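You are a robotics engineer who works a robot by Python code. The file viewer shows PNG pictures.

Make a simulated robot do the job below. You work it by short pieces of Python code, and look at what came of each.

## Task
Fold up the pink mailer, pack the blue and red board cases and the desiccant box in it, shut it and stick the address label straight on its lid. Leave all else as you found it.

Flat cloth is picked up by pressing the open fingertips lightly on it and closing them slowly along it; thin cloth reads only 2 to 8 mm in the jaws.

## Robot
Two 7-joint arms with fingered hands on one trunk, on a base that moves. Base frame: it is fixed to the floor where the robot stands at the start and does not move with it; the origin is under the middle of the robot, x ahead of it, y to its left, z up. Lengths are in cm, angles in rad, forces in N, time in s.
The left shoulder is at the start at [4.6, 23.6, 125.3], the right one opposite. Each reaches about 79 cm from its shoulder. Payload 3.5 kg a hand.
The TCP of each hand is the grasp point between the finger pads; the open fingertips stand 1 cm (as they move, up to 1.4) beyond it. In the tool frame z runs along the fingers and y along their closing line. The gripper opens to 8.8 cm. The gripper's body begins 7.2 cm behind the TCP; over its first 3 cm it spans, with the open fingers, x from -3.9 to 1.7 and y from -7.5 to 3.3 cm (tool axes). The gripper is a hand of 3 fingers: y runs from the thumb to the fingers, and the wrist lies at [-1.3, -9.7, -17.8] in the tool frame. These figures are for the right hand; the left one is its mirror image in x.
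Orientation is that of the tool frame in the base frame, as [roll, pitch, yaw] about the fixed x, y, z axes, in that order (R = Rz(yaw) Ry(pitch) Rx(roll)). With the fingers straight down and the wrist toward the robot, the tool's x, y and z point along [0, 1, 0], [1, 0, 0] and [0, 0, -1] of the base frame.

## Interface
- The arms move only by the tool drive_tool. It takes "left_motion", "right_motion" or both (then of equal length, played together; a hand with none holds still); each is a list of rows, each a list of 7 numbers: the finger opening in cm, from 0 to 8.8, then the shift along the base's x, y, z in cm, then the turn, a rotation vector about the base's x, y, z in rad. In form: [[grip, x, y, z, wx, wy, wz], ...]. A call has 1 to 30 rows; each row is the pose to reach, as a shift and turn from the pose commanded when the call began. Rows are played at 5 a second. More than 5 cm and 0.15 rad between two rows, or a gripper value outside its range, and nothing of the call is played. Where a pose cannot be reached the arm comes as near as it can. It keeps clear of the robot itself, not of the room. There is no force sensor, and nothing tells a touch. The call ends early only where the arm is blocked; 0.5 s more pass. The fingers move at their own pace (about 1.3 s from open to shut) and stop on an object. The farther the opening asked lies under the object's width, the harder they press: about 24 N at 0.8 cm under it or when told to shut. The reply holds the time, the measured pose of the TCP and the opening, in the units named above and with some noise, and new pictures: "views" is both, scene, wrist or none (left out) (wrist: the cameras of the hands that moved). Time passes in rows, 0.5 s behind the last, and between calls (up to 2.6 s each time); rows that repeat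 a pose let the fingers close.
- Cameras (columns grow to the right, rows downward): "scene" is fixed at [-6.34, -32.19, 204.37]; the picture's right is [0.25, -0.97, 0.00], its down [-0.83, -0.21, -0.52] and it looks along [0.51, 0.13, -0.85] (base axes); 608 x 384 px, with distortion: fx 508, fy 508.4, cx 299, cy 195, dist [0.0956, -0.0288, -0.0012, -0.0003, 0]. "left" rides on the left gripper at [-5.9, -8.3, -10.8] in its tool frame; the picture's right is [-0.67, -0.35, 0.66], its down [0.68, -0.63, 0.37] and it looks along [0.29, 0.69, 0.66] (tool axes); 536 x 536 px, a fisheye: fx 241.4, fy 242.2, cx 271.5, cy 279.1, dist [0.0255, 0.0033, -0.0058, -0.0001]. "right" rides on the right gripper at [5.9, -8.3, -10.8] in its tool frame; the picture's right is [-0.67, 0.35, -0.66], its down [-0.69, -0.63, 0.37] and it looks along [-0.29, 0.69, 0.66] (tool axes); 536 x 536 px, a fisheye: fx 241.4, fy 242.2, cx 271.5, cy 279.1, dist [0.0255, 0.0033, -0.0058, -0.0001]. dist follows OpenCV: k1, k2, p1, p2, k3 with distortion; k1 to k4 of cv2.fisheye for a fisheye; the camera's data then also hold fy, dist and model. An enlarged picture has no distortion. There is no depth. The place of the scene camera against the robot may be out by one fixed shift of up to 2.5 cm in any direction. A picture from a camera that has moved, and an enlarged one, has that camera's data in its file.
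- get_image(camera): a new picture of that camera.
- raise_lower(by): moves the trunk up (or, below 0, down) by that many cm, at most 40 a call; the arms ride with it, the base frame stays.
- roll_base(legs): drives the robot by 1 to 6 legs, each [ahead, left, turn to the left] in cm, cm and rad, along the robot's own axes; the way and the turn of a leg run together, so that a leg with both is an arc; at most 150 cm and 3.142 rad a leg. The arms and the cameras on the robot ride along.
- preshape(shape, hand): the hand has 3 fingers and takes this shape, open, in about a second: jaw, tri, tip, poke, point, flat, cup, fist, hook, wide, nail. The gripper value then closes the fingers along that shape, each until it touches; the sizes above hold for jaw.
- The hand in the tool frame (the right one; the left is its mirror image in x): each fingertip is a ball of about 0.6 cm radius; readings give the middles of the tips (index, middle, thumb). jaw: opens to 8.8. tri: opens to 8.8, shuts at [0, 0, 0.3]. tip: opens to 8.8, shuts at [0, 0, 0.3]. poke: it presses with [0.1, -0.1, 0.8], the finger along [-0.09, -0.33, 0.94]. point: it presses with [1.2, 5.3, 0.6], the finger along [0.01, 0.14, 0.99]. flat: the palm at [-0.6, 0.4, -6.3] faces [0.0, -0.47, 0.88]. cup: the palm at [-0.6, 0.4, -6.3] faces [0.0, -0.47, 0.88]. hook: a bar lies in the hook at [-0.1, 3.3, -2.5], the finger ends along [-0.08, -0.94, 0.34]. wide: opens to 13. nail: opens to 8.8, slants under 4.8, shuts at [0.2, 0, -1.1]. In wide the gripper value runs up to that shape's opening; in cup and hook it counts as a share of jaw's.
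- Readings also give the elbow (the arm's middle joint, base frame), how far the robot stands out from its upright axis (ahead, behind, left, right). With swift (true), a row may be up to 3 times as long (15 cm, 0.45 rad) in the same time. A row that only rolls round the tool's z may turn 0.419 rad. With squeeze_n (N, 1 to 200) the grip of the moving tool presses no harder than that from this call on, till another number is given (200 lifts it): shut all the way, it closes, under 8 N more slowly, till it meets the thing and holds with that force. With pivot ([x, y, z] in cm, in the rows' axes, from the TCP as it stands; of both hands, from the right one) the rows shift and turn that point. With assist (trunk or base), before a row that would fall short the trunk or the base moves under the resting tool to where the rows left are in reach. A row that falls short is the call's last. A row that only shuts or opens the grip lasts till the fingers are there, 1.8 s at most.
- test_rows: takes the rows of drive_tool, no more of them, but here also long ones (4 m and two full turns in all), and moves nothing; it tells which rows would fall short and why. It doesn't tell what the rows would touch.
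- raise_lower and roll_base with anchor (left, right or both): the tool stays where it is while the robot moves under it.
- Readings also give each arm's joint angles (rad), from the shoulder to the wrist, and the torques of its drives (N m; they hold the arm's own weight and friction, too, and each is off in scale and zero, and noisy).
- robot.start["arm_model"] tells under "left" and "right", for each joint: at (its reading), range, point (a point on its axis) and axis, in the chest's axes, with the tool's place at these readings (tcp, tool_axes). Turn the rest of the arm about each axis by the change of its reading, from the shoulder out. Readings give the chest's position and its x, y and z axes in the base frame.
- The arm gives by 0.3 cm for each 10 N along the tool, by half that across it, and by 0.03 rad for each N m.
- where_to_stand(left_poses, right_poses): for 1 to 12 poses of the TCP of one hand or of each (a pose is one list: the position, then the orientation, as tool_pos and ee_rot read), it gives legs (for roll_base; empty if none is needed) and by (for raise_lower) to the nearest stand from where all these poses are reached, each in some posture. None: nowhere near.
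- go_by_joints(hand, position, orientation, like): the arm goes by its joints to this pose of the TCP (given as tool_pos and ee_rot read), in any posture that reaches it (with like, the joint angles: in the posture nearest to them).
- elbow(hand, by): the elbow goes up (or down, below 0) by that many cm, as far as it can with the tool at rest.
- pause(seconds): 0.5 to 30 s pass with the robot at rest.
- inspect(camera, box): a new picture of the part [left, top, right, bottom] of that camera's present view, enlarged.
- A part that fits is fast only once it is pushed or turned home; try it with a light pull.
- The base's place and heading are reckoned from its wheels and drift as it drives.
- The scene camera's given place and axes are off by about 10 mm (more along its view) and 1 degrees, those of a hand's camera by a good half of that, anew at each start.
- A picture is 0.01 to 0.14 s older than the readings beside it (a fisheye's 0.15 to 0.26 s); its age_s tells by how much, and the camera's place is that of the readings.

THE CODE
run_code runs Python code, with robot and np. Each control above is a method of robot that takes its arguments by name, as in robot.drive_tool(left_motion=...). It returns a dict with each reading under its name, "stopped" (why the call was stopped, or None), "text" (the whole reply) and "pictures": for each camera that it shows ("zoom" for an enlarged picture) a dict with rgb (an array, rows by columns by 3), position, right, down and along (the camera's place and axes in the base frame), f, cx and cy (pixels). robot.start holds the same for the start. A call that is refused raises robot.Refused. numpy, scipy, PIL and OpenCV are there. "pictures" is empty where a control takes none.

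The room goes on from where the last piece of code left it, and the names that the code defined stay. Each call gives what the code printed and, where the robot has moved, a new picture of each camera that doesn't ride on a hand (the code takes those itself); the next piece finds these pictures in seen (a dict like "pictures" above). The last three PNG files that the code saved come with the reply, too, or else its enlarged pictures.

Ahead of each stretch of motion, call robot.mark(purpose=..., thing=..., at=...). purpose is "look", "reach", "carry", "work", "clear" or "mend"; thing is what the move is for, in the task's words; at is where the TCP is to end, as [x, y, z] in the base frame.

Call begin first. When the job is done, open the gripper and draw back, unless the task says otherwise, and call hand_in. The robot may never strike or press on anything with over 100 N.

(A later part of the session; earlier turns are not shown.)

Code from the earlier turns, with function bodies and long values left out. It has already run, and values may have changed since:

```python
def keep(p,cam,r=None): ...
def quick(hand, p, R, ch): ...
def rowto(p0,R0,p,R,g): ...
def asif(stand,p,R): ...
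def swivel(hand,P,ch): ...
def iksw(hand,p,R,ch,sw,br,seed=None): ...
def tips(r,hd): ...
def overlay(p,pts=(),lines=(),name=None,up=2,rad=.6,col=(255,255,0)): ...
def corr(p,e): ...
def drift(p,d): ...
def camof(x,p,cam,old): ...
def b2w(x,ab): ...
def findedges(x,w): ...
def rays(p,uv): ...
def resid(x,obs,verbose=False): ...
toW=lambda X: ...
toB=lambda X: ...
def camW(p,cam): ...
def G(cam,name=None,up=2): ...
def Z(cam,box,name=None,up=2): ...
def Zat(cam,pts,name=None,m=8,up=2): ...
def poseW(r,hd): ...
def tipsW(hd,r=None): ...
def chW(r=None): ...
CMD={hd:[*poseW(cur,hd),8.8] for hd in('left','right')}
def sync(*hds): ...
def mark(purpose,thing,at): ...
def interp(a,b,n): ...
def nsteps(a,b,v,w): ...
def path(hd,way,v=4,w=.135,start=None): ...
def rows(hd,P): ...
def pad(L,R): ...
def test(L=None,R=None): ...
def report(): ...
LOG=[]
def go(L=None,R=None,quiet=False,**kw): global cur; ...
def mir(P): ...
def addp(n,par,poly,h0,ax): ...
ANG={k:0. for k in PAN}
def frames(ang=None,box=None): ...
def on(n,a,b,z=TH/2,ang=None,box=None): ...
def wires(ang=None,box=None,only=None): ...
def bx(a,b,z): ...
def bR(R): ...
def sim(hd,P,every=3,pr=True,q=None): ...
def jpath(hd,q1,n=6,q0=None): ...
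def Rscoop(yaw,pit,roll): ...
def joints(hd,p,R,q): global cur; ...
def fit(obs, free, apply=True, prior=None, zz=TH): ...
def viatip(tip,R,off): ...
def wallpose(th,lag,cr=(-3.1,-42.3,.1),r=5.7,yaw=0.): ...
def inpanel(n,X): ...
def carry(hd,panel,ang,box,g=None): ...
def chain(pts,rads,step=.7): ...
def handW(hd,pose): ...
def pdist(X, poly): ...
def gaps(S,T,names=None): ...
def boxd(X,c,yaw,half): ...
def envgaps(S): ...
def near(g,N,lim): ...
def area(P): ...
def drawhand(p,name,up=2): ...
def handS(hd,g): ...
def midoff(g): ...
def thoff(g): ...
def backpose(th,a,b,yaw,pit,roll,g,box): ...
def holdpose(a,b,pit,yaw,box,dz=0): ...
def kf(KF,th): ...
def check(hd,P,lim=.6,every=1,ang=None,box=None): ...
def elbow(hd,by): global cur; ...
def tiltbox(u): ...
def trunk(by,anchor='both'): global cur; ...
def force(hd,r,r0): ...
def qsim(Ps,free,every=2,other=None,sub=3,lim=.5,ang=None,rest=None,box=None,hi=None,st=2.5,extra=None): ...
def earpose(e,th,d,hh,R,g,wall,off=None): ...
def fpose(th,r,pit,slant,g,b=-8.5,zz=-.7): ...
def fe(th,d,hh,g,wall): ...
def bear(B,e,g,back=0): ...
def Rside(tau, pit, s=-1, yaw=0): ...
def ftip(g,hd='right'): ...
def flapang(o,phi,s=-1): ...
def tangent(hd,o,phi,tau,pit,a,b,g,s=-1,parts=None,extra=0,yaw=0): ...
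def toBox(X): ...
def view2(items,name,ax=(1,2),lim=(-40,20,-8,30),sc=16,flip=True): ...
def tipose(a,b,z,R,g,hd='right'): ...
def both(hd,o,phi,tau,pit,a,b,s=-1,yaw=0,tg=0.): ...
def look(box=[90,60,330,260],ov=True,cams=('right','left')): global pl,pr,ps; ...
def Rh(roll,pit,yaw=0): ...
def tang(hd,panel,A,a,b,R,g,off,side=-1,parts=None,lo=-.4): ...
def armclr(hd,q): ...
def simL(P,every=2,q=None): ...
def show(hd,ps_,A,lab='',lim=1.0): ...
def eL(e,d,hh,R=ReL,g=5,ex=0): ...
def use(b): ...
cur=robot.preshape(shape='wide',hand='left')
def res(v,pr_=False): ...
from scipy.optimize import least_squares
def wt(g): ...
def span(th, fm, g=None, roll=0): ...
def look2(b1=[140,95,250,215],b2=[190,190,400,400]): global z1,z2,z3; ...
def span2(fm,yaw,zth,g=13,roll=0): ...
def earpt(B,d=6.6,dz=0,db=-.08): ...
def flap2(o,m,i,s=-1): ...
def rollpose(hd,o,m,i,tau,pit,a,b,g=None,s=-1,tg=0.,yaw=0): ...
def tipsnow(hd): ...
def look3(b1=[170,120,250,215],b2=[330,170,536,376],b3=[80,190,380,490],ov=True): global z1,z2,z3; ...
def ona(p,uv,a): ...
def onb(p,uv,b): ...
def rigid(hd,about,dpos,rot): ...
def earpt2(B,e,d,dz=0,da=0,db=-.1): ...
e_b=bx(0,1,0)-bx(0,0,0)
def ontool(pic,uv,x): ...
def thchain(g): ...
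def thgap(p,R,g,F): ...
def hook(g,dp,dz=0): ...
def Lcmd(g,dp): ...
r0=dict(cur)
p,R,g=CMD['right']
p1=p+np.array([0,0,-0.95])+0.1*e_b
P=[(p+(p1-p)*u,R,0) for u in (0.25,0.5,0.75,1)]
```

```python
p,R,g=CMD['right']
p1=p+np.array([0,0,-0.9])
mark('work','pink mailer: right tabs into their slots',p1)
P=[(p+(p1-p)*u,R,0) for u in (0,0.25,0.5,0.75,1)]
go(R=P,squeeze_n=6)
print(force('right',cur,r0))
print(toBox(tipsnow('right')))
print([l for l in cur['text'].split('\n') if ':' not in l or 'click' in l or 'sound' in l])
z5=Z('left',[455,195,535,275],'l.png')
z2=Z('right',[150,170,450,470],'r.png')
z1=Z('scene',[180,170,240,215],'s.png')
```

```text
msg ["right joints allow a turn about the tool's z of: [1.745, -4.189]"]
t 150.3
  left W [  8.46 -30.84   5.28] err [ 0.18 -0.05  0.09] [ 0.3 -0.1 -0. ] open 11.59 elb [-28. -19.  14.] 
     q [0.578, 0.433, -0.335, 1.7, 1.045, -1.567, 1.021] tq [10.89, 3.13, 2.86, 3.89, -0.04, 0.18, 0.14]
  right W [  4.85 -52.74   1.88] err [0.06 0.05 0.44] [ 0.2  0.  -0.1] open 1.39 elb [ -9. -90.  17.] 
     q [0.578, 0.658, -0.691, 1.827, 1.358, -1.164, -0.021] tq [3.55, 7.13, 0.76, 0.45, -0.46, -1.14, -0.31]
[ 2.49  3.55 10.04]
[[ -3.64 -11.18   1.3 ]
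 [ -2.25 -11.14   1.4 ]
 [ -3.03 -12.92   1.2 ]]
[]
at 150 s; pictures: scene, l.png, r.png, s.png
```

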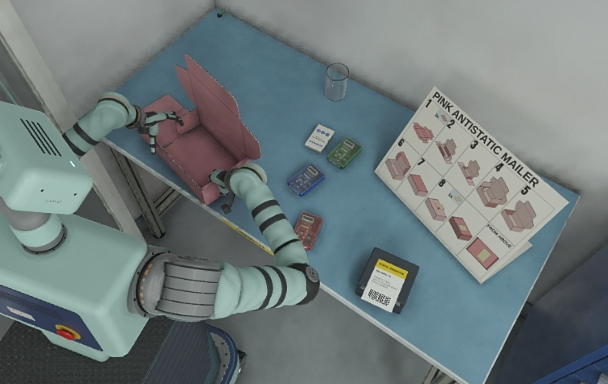

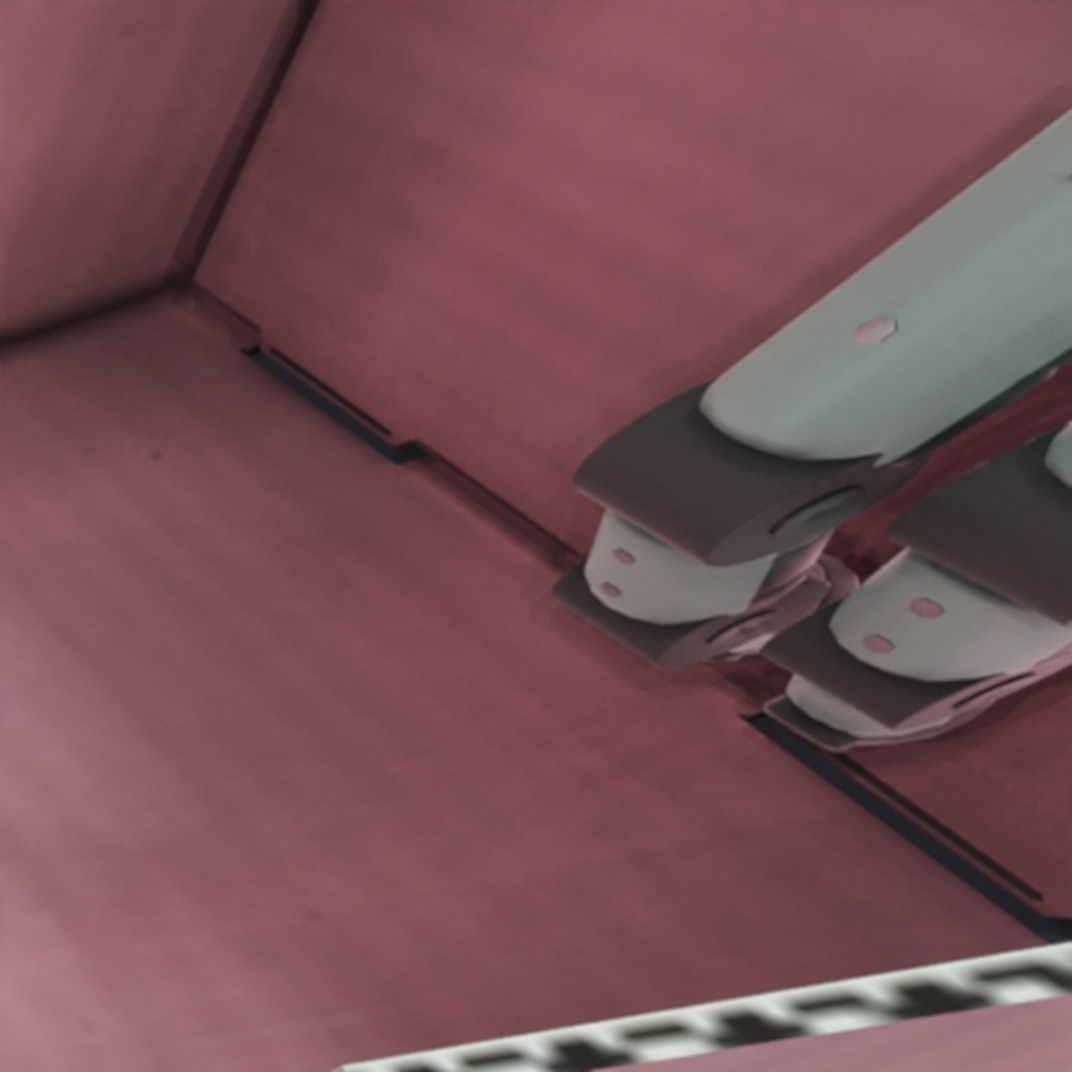

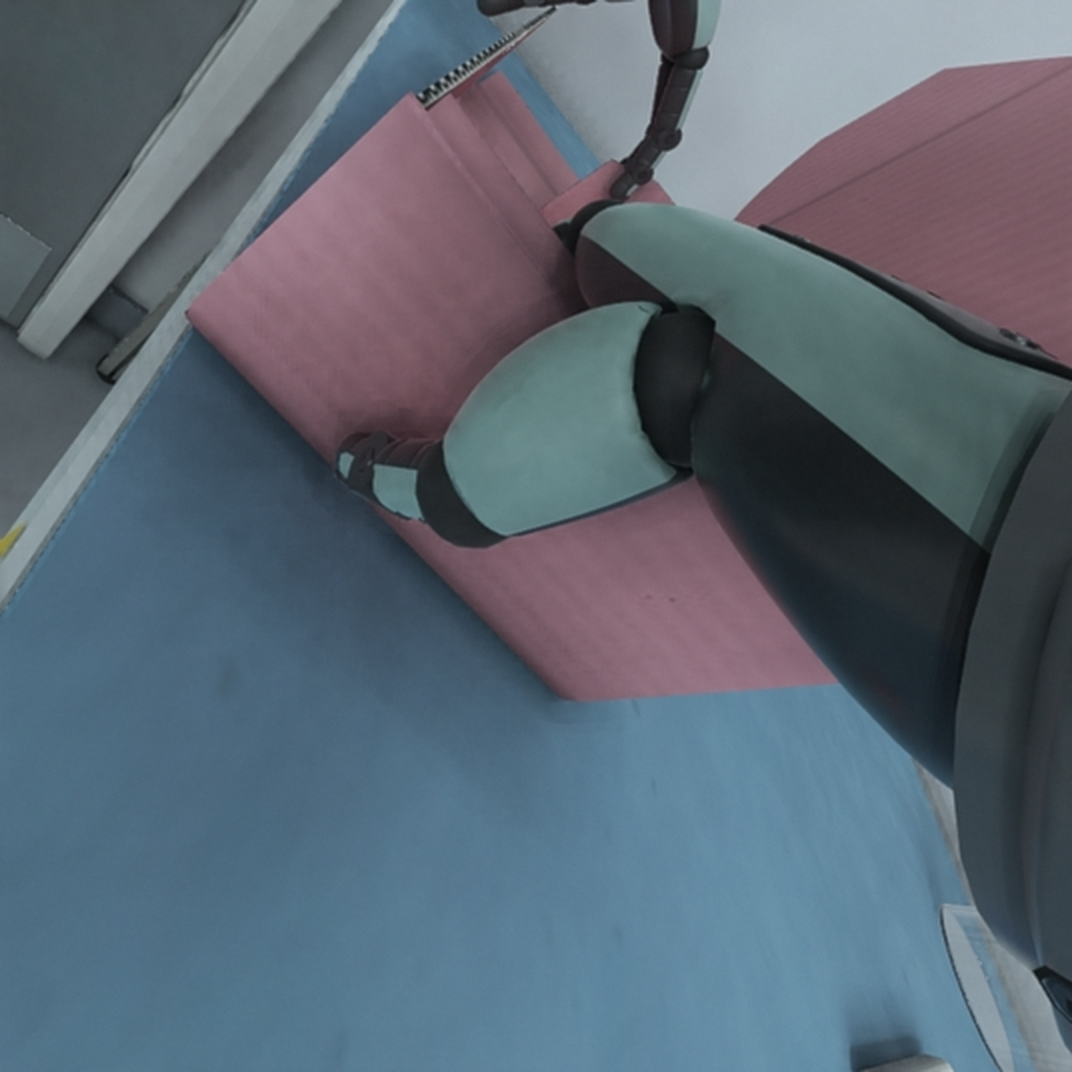

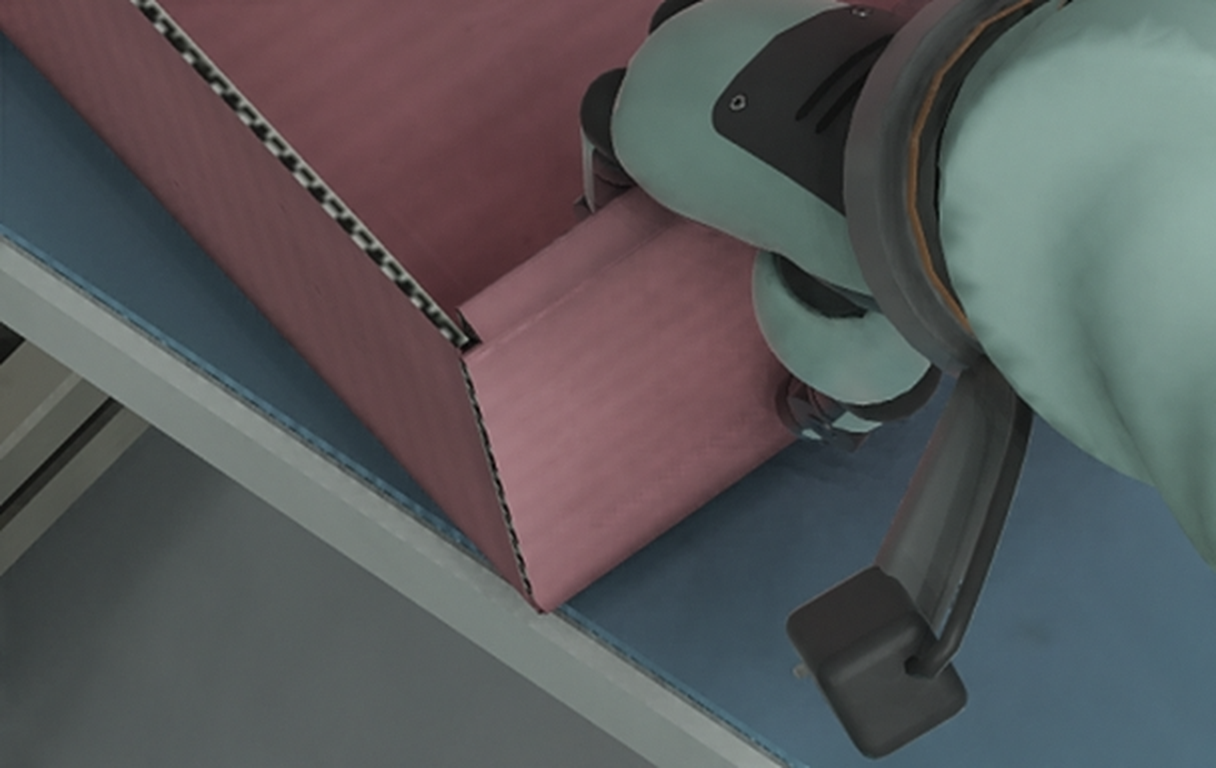

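```python
z2=Z('right',[270,200,370,300],'r.png')
pl=G('left','l.png')
z1=Z('scene',[205,168,235,190],'s.png')
```

```text
at 150 s; pictures: r.png, l.png, s.png
```

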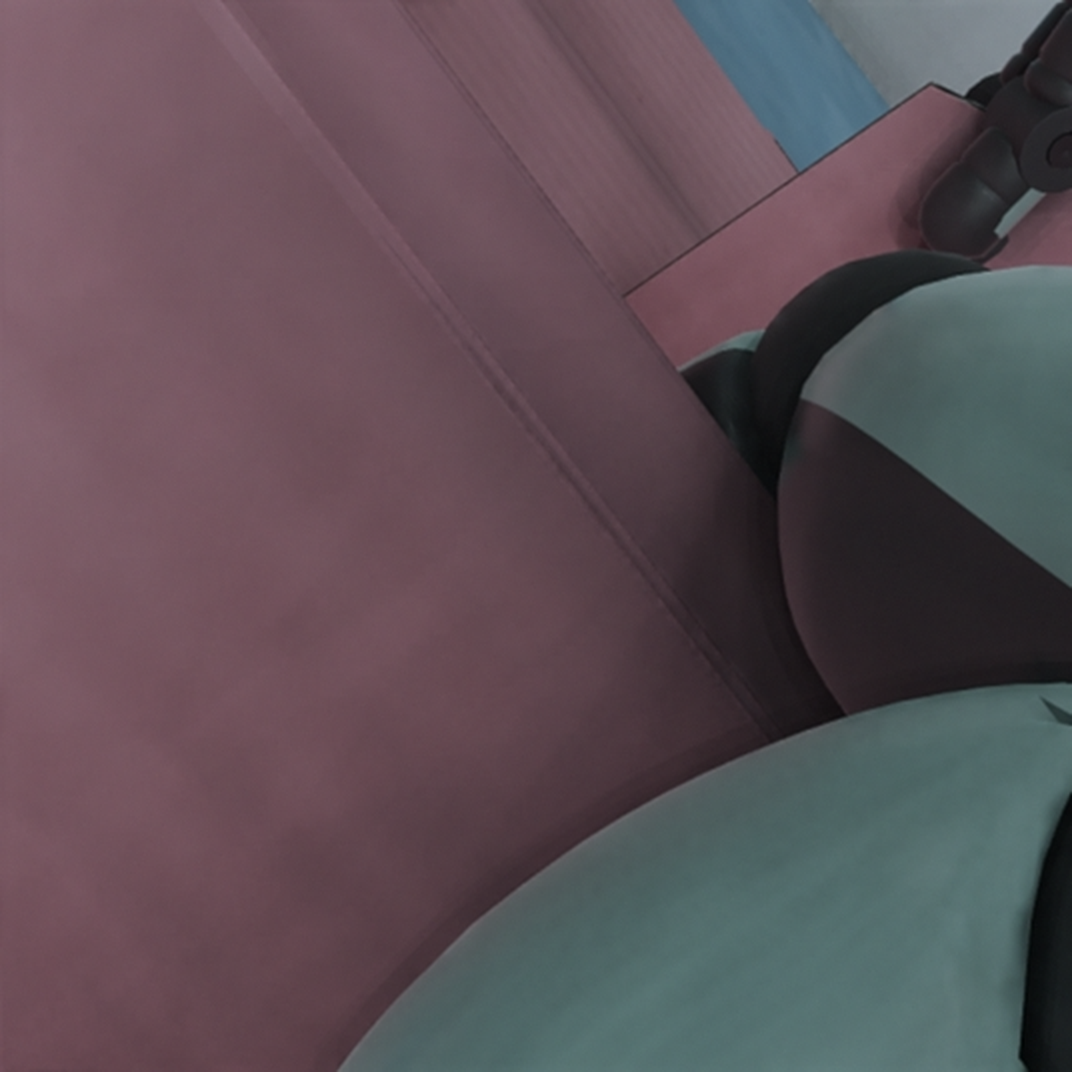

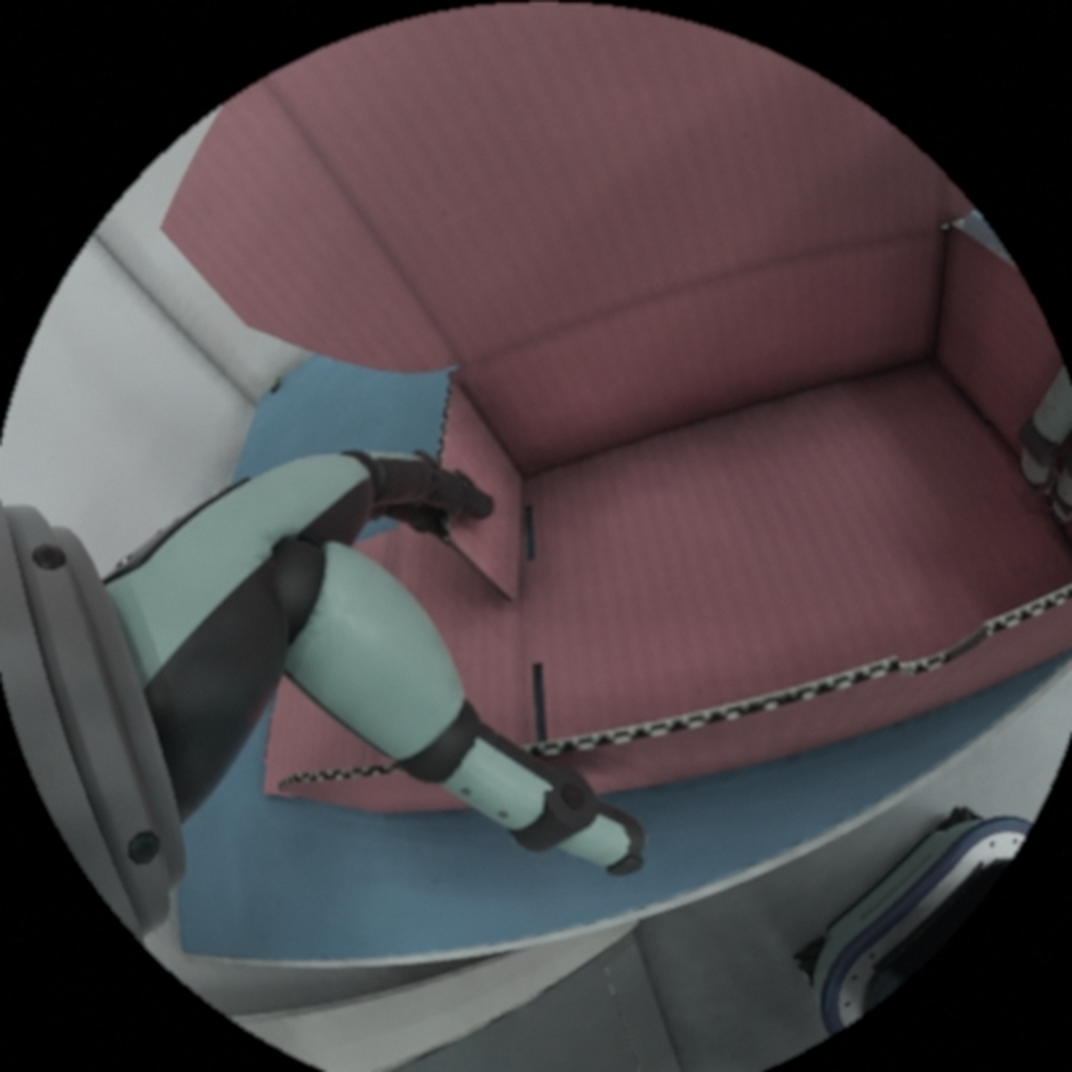

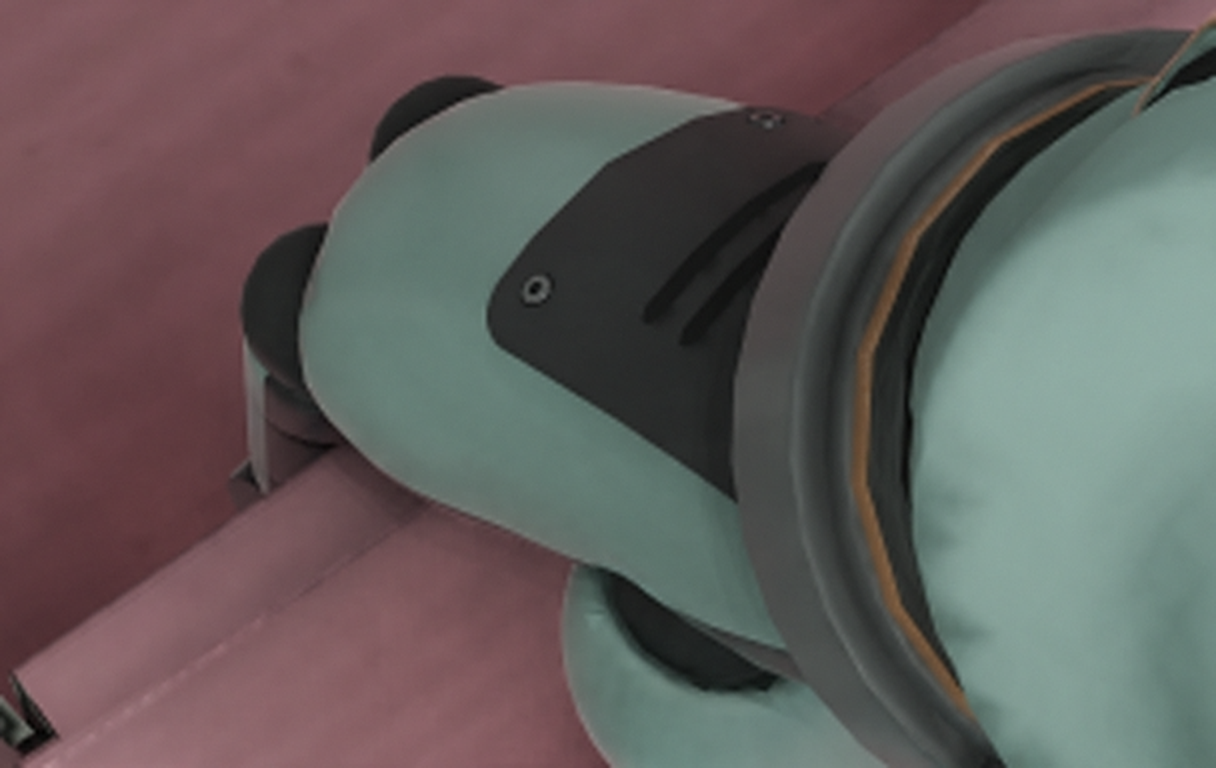

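```python
p,R,g=CMD['right']
p1=p+np.array([0,0,-0.5])
mark('work','pink mailer: right tabs into their slots',p1)
P=[(p+(p1-p)*u,R,0) for u in (0.35,0.7,1)]
go(R=P,squeeze_n=6)
print(force('right',cur,r0))
print(toBox(tipsnow('right')))
print([l for l in cur['text'].split('\n') if ':' not in l or 'click' in l or 'sound' in l], [k for k in cur if k not in r0])
z5=Z('left',[455,195,535,275],'l.png')
z2=Z('right',[205,165,305,265],'r.png')
z1=Z('scene',[180,170,240,215],'s.png')
```

```text
msg ["right joints allow a turn about the tool's z of: [1.745, -4.014]"]
t 151.2
  left W [  8.47 -30.9    5.23] err [ 0.18 -0.1   0.04] [ 0.4 -0.2 -0.1] open 11.44 elb [-27. -19.  14.] 
     q [0.579, 0.433, -0.335, 1.696, 1.045, -1.566, 1.018] tq [11.11, 2.95, 2.77, 4.08, 0.13, 0.17, 0.3]
  right W [  4.81 -52.75   1.61] err [0.02 0.05 0.67] [ 0.6  0.  -0.2] open 1.42 elb [-10. -90.  17.] 
     q [0.574, 0.651, -0.693, 1.817, 1.356, -1.152, -0.035] tq [2.9, 5.29, -1.01, -0.34, -0.68, -1.26, -0.36]
[ 1.26 -2.68 16.4 ]
[[ -3.64 -11.18   0.8 ]
 [ -2.22 -11.01   0.8 ]
 [ -3.06 -13.06   0.7 ]]
[] []
at 152 s; pictures: scene, l.png, r.png, s.png
```

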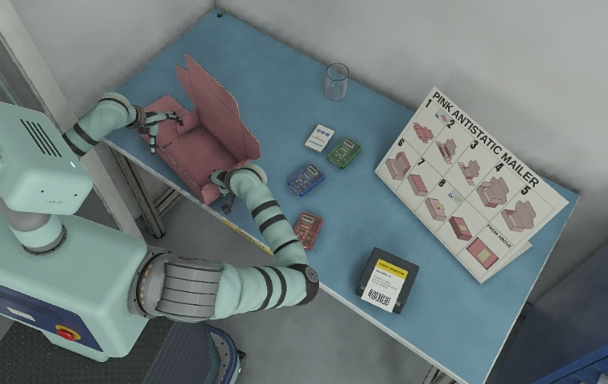

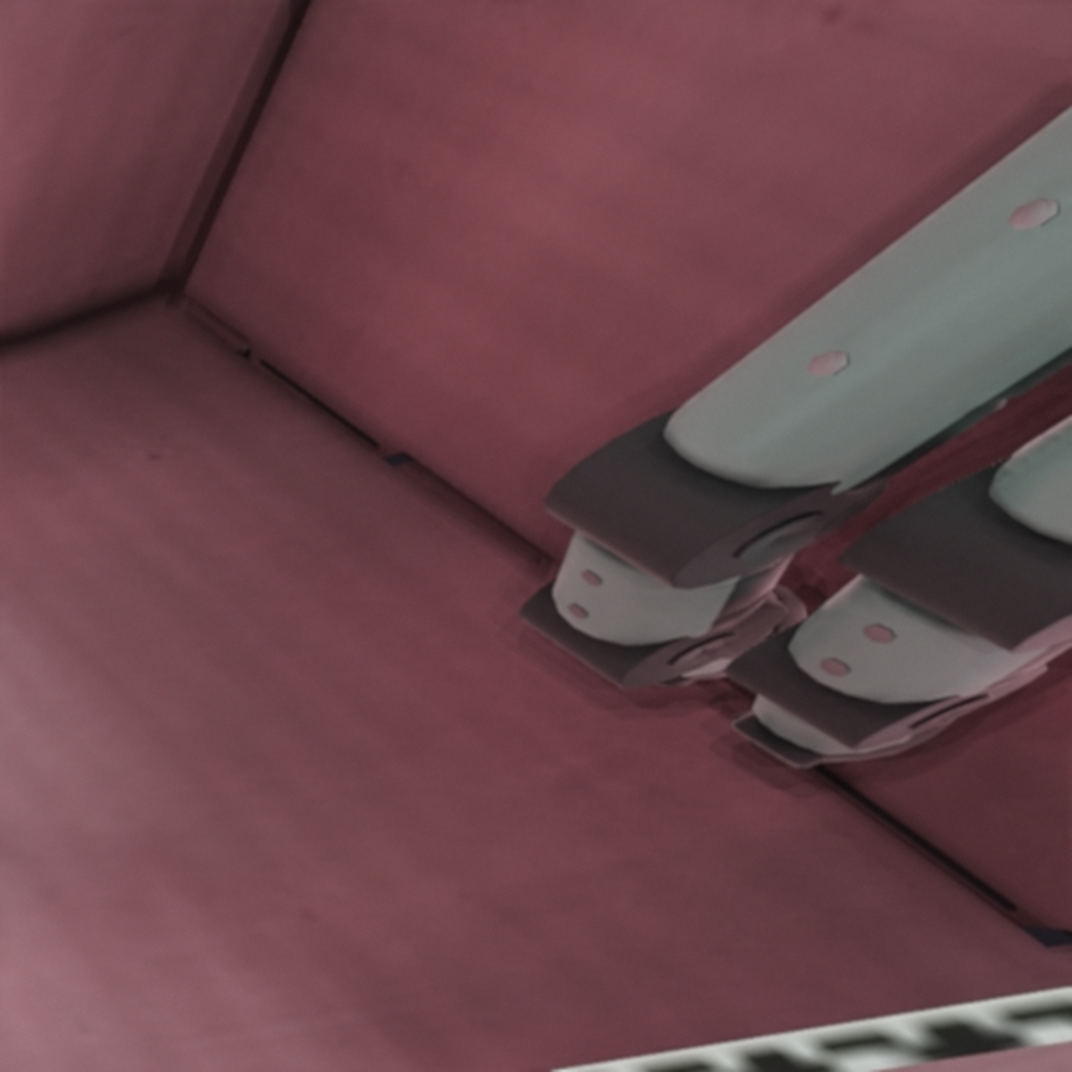

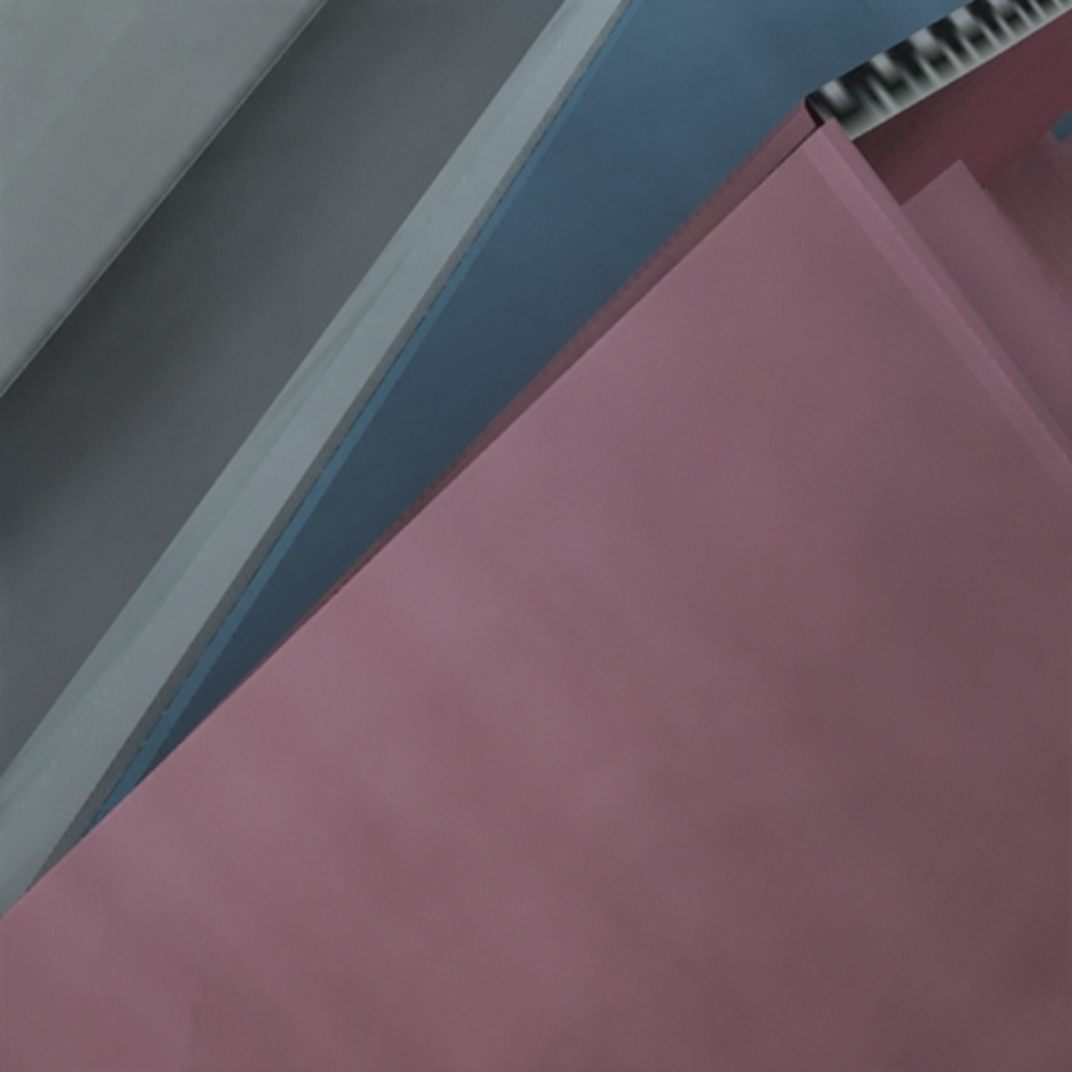

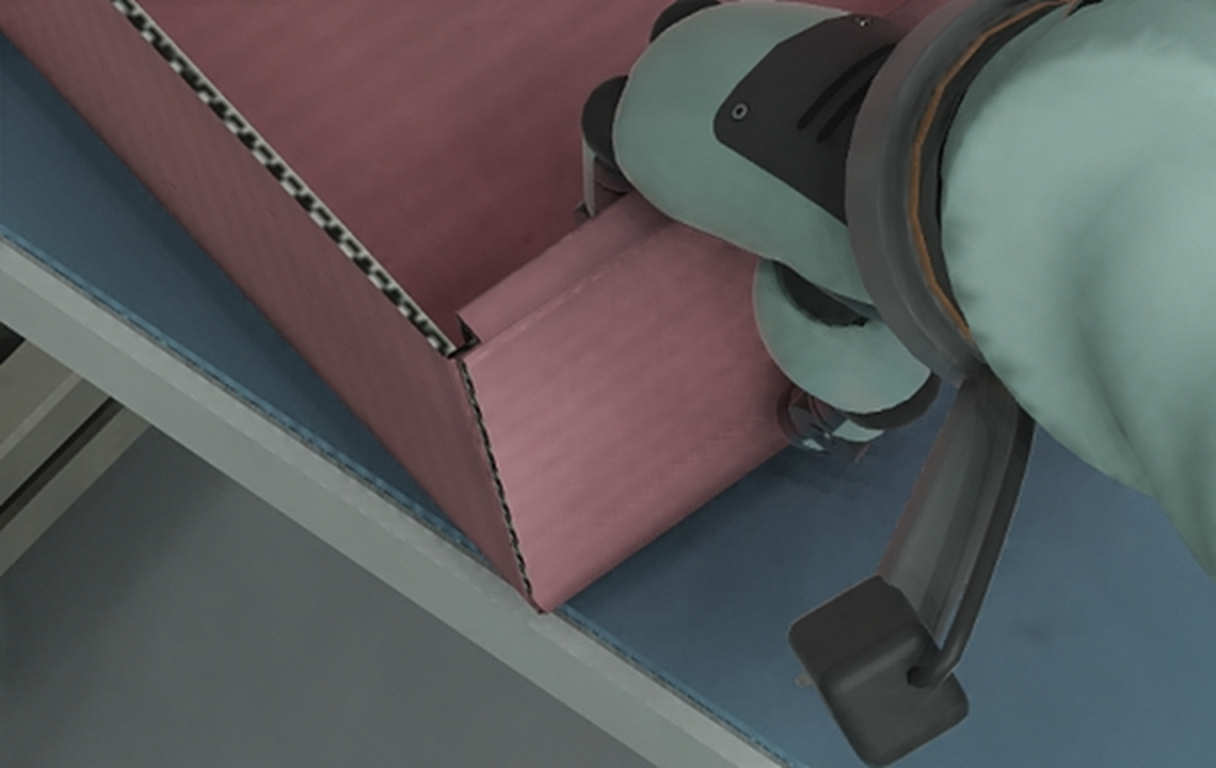

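```python
print(len(LOG), type(LOG[-1]), LOG[-1].keys() if isinstance(LOG[-1],dict) else [type(x) for x in LOG[-1]])
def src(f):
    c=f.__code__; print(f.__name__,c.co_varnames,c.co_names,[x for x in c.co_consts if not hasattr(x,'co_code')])
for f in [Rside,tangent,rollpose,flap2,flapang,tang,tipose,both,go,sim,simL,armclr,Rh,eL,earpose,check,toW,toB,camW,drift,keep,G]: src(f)
```

```text
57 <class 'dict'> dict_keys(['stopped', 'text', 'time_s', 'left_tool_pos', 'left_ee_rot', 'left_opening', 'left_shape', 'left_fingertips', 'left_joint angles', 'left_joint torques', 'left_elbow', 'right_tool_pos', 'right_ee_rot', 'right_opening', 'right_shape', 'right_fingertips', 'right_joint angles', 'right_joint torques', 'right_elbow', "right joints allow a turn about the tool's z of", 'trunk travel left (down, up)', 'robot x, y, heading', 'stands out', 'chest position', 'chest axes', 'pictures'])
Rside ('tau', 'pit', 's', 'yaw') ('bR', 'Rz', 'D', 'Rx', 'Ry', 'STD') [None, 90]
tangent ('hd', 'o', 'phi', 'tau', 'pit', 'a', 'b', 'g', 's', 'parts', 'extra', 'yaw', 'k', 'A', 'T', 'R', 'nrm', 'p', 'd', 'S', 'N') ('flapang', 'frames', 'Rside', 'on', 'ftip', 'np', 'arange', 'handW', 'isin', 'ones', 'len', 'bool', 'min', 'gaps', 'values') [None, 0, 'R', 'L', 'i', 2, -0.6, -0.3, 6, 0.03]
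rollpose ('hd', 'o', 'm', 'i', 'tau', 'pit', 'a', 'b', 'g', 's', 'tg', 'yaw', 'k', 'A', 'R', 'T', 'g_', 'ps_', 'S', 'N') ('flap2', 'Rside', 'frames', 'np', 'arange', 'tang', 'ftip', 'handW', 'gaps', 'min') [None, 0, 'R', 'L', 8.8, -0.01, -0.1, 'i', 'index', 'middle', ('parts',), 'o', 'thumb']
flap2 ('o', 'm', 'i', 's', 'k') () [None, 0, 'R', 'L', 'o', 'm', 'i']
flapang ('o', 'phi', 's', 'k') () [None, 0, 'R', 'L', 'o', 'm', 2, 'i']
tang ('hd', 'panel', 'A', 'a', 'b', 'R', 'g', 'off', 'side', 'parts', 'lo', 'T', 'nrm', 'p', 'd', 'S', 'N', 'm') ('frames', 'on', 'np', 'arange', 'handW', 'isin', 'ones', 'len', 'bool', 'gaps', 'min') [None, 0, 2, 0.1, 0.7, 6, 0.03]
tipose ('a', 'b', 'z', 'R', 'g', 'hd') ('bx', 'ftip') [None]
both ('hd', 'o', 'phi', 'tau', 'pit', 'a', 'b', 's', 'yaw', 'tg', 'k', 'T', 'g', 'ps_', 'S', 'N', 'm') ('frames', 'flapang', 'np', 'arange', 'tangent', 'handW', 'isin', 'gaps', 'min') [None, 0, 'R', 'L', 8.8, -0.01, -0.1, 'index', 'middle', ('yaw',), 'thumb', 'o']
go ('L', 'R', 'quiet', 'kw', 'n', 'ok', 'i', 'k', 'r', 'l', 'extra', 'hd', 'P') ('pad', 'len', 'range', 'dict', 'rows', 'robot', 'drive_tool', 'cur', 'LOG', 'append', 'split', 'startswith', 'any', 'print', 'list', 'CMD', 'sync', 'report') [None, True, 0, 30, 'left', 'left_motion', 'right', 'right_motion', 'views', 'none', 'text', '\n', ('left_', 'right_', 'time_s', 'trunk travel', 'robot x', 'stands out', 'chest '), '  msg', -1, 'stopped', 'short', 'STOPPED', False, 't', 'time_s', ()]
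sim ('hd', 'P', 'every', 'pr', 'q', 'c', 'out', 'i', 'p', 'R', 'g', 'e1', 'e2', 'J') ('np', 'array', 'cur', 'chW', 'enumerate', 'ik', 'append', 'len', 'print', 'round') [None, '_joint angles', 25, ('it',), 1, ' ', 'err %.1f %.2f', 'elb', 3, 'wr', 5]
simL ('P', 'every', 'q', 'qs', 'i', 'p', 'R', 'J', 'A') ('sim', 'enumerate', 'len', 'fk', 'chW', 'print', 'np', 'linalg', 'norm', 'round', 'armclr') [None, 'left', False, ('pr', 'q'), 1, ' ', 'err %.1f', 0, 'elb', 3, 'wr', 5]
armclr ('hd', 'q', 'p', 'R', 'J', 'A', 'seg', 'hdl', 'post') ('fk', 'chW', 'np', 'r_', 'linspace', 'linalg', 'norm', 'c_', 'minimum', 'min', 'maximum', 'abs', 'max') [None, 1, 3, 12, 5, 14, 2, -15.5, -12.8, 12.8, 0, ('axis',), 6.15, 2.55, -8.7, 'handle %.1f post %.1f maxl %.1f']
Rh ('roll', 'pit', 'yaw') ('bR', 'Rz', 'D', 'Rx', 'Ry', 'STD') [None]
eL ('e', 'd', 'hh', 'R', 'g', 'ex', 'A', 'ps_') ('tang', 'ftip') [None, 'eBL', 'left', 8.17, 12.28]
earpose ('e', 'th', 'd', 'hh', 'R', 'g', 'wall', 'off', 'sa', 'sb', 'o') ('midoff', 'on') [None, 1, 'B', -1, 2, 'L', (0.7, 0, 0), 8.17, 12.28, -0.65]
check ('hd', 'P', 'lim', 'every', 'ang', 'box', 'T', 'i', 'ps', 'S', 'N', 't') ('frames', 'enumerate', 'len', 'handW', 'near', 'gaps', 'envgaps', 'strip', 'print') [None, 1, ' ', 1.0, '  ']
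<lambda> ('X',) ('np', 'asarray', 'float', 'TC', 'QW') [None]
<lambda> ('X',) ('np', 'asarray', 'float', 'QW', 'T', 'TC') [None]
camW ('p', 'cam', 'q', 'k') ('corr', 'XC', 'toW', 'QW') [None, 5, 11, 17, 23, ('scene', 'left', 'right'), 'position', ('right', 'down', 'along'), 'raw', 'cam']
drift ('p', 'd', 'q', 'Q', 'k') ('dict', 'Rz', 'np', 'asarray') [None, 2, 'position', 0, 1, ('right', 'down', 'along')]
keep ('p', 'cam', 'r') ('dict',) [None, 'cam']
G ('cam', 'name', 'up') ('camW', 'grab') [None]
at 152 s; pictures: none, as the robot has not moved
```

```python
def decomp(R,s=-1):
    f=lambda x: (Rside(x[0],x[1],s,x[2])-R).ravel()
    r=least_squares(f,[10,10,0]); return np.round(r.x,0)
last=None
for i,r in enumerate(LOG[25:],25):
    p,R=poseW(r,'right')[:2]
    if last is not None and np.linalg.norm(p-last)<0.15: continue
    last=p
    print(i,round(r['time_s']),'tip',toBox(tipsW('right',r)[:2].mean(0)),'th',toBox(tipsW('right',r)[2]),decomp(R),'g',r['right_opening'],'q',np.round(r['right_joint angles'],2))
print(robot.start['arm_model']['left'])
```

```text
25 86 tip [ -0.45 -11.97  11.31] th [ -6.98 -14.92  11.12] [  3. -24. -65.] g 5.63 q [ 0.4   0.44 -0.45  2.26  0.89 -1.78  1.52]
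26 92 tip [ 5.73 -8.63  6.86] th [ 5.66 -9.5   7.07] [-4. -7.  5.] g 0.01 q [ 0.91  0.46 -0.53  1.33  1.69 -1.65 -0.04]
27 95 tip [  0.43 -10.5    5.12] th [  0.39 -11.4    5.17] [ 0. 24. 11.] g 0.01 q [ 0.54  0.5  -0.57  1.93  1.04 -1.4  -0.17]
28 96 tip [ 0.93 -8.47  5.73] th [  1.58 -13.07   5.61] [ 1. 16. 10.] g 3.53 q [ 0.62  0.52 -0.55  1.83  1.26 -1.44 -0.15]
29 100 tip [ -7.7  -24.94  -4.85] th [ -7.01 -33.64  -4.91] [-0. 52.  6.] g 7.44 q [-0.4   0.52 -0.41  2.14  0.23 -0.48 -0.85]
30 103 tip [ -1.76 -12.02  14.29] th [ -1.23 -19.88  10.52] [26. 15.  6.] g 7.43 q [ 0.34  0.79 -0.39  2.16  1.35 -0.94 -0.25]
31 105 tip [-3.35 -5.41  9.63] th [ -1.75 -12.69   5.82] [27.  5. 14.] g 7.04 q [ 0.55  0.64 -0.57  1.79  1.72 -0.96 -0.59]
36 115 tip [-3.4  -5.57  9.08] th [ -1.8  -12.69   5.6 ] [27.  5. 14.] g 6.73 q [ 0.55  0.64 -0.57  1.79  1.71 -0.96 -0.58]
37 117 tip [-3.01 -7.39 10.09] th [ -2.57 -13.21   6.44] [32.  4.  7.] g 5.76 q [ 0.42  0.64 -0.5   1.89  1.61 -0.85 -0.53]
39 121 tip [-2.96 -8.39 10.25] th [ -2.41 -14.49   6.42] [32.  4.  7.] g 6.16 q [ 0.4   0.67 -0.48  1.91  1.64 -0.85 -0.56]
43 126 tip [-2.98 -8.63  8.81] th [ -2.96 -13.06   6.77] [24.  3.  2.] g 3.76 q [ 0.46  0.66 -0.54  1.96  1.39 -0.94 -0.21]
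44 128 tip [-3.09 -7.86  4.4 ] th [ -3.05 -12.97   3.78] [7. 0. 2.] g 3.88 q [ 0.64  0.64 -0.7   1.85  1.36 -1.2   0.06]
46 134 tip [-3.14 -7.87  4.31] th [ -3.14 -12.79   3.9 ] [6. 0. 2.] g 3.51 q [ 0.65  0.64 -0.71  1.84  1.36 -1.21  0.07]
48 138 tip [-2.86 -8.9   4.09] th [ -3.03 -12.94   3.73] [6. 0. 2.] g 2.86 q [ 0.63  0.66 -0.7   1.85  1.37 -1.2   0.06]
49 140 tip [-3.04 -9.41  3.84] th [ -3.11 -13.33   3.58] [6. 0. 2.] g 2.81 q [ 0.61  0.66 -0.69  1.86  1.37 -1.21  0.04]
50 141 tip [-2.9  -9.53  3.54] th [ -3.16 -13.17   3.35] [ 6. -0.  2.] g 2.81 q [ 0.61  0.66 -0.69  1.86  1.38 -1.21  0.04]
51 143 tip [-2.96 -9.47  3.43] th [ -2.88 -13.34   3.26] [ 6. -0.  2.] g 3.19 q [ 0.61  0.66 -0.69  1.85  1.37 -1.2   0.03]
53 147 tip [ -2.87 -11.27   3.35] th [ -3.03 -12.9    3.43] [ 6. -0.  2.] g 1.51 q [ 0.59  0.68 -0.68  1.86  1.38 -1.2   0.02]
54 149 tip [ -2.92 -11.2    2.76] th [ -3.13 -12.77   2.72] [ 6. -0.  2.] g 1.41 q [ 0.59  0.66 -0.69  1.85  1.36 -1.18  0.01]
55 150 tip [ -2.86 -11.15   1.85] th [ -2.94 -12.95   1.68] [ 6. -0.  2.] g 1.39 q [ 0.58  0.66 -0.69  1.83  1.36 -1.16 -0.02]
56 151 tip [ -2.94 -11.15   1.53] th [ -2.98 -12.96   1.41] [ 7. -0.  2.] g 1.42 q [ 0.57  0.65 -0.69  1.82  1.36 -1.15 -0.04]
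{'at': [1.37776, 0.40038, -1.15401, 1.41494, 1.25664, -1.70274, 1.79559], 'range': [[-1.15192, 2.96706], [-0.40143, 2.56563], [-2.56563, 2.56563], [0.03491, 2.51327], [-2.86234, 2.86234], [-2.86234, 2.86234], [-3.00197, 3.00197]], 'point': [[3.73, 17.46, 0.09], [5.68, 23.73, 1.62], [14.5, 25.1, 0.26], [35.58, 25.47, -2.64], [41.19, 17.69, -2.47], [47.35, -0.7, -1.09], [50.9, -0.7, -5.29]], 'axis': [[0.0006, -0.9557, -0.2943], [0.1897, -0.2888, 0.9384], [-0.9768, -0.1519, 0.1507], [-0.1334, -0.1185, -0.984], [-0.3169, 0.9458, -0.0709], [-0.9675, 0.1923, -0.164], [-0.6462, 0.0009, 0.7632]], 'slides': [False, False, False, False, False, False, False], 'tcp': [58.03, -1.99, -18.29], 'tool_axes': [[-0.0005, 1.0, -0.0015], [0.9984, 0.0006, 0.0567], [0.0567, -0.0015, -0.9984]]}
at 152 s; pictures: none, as the robot has not moved
```

```python
ANG.update(F=89.5,B=90,oR=90,mR=88,iR=92,eBL=87)
z1=Z('scene',[120,45,280,215],'s.png')
pr=G('right','r.png'); pl=G('left','l.png')
```

```text
at 152 s; pictures: s.png, r.png, l.png
```

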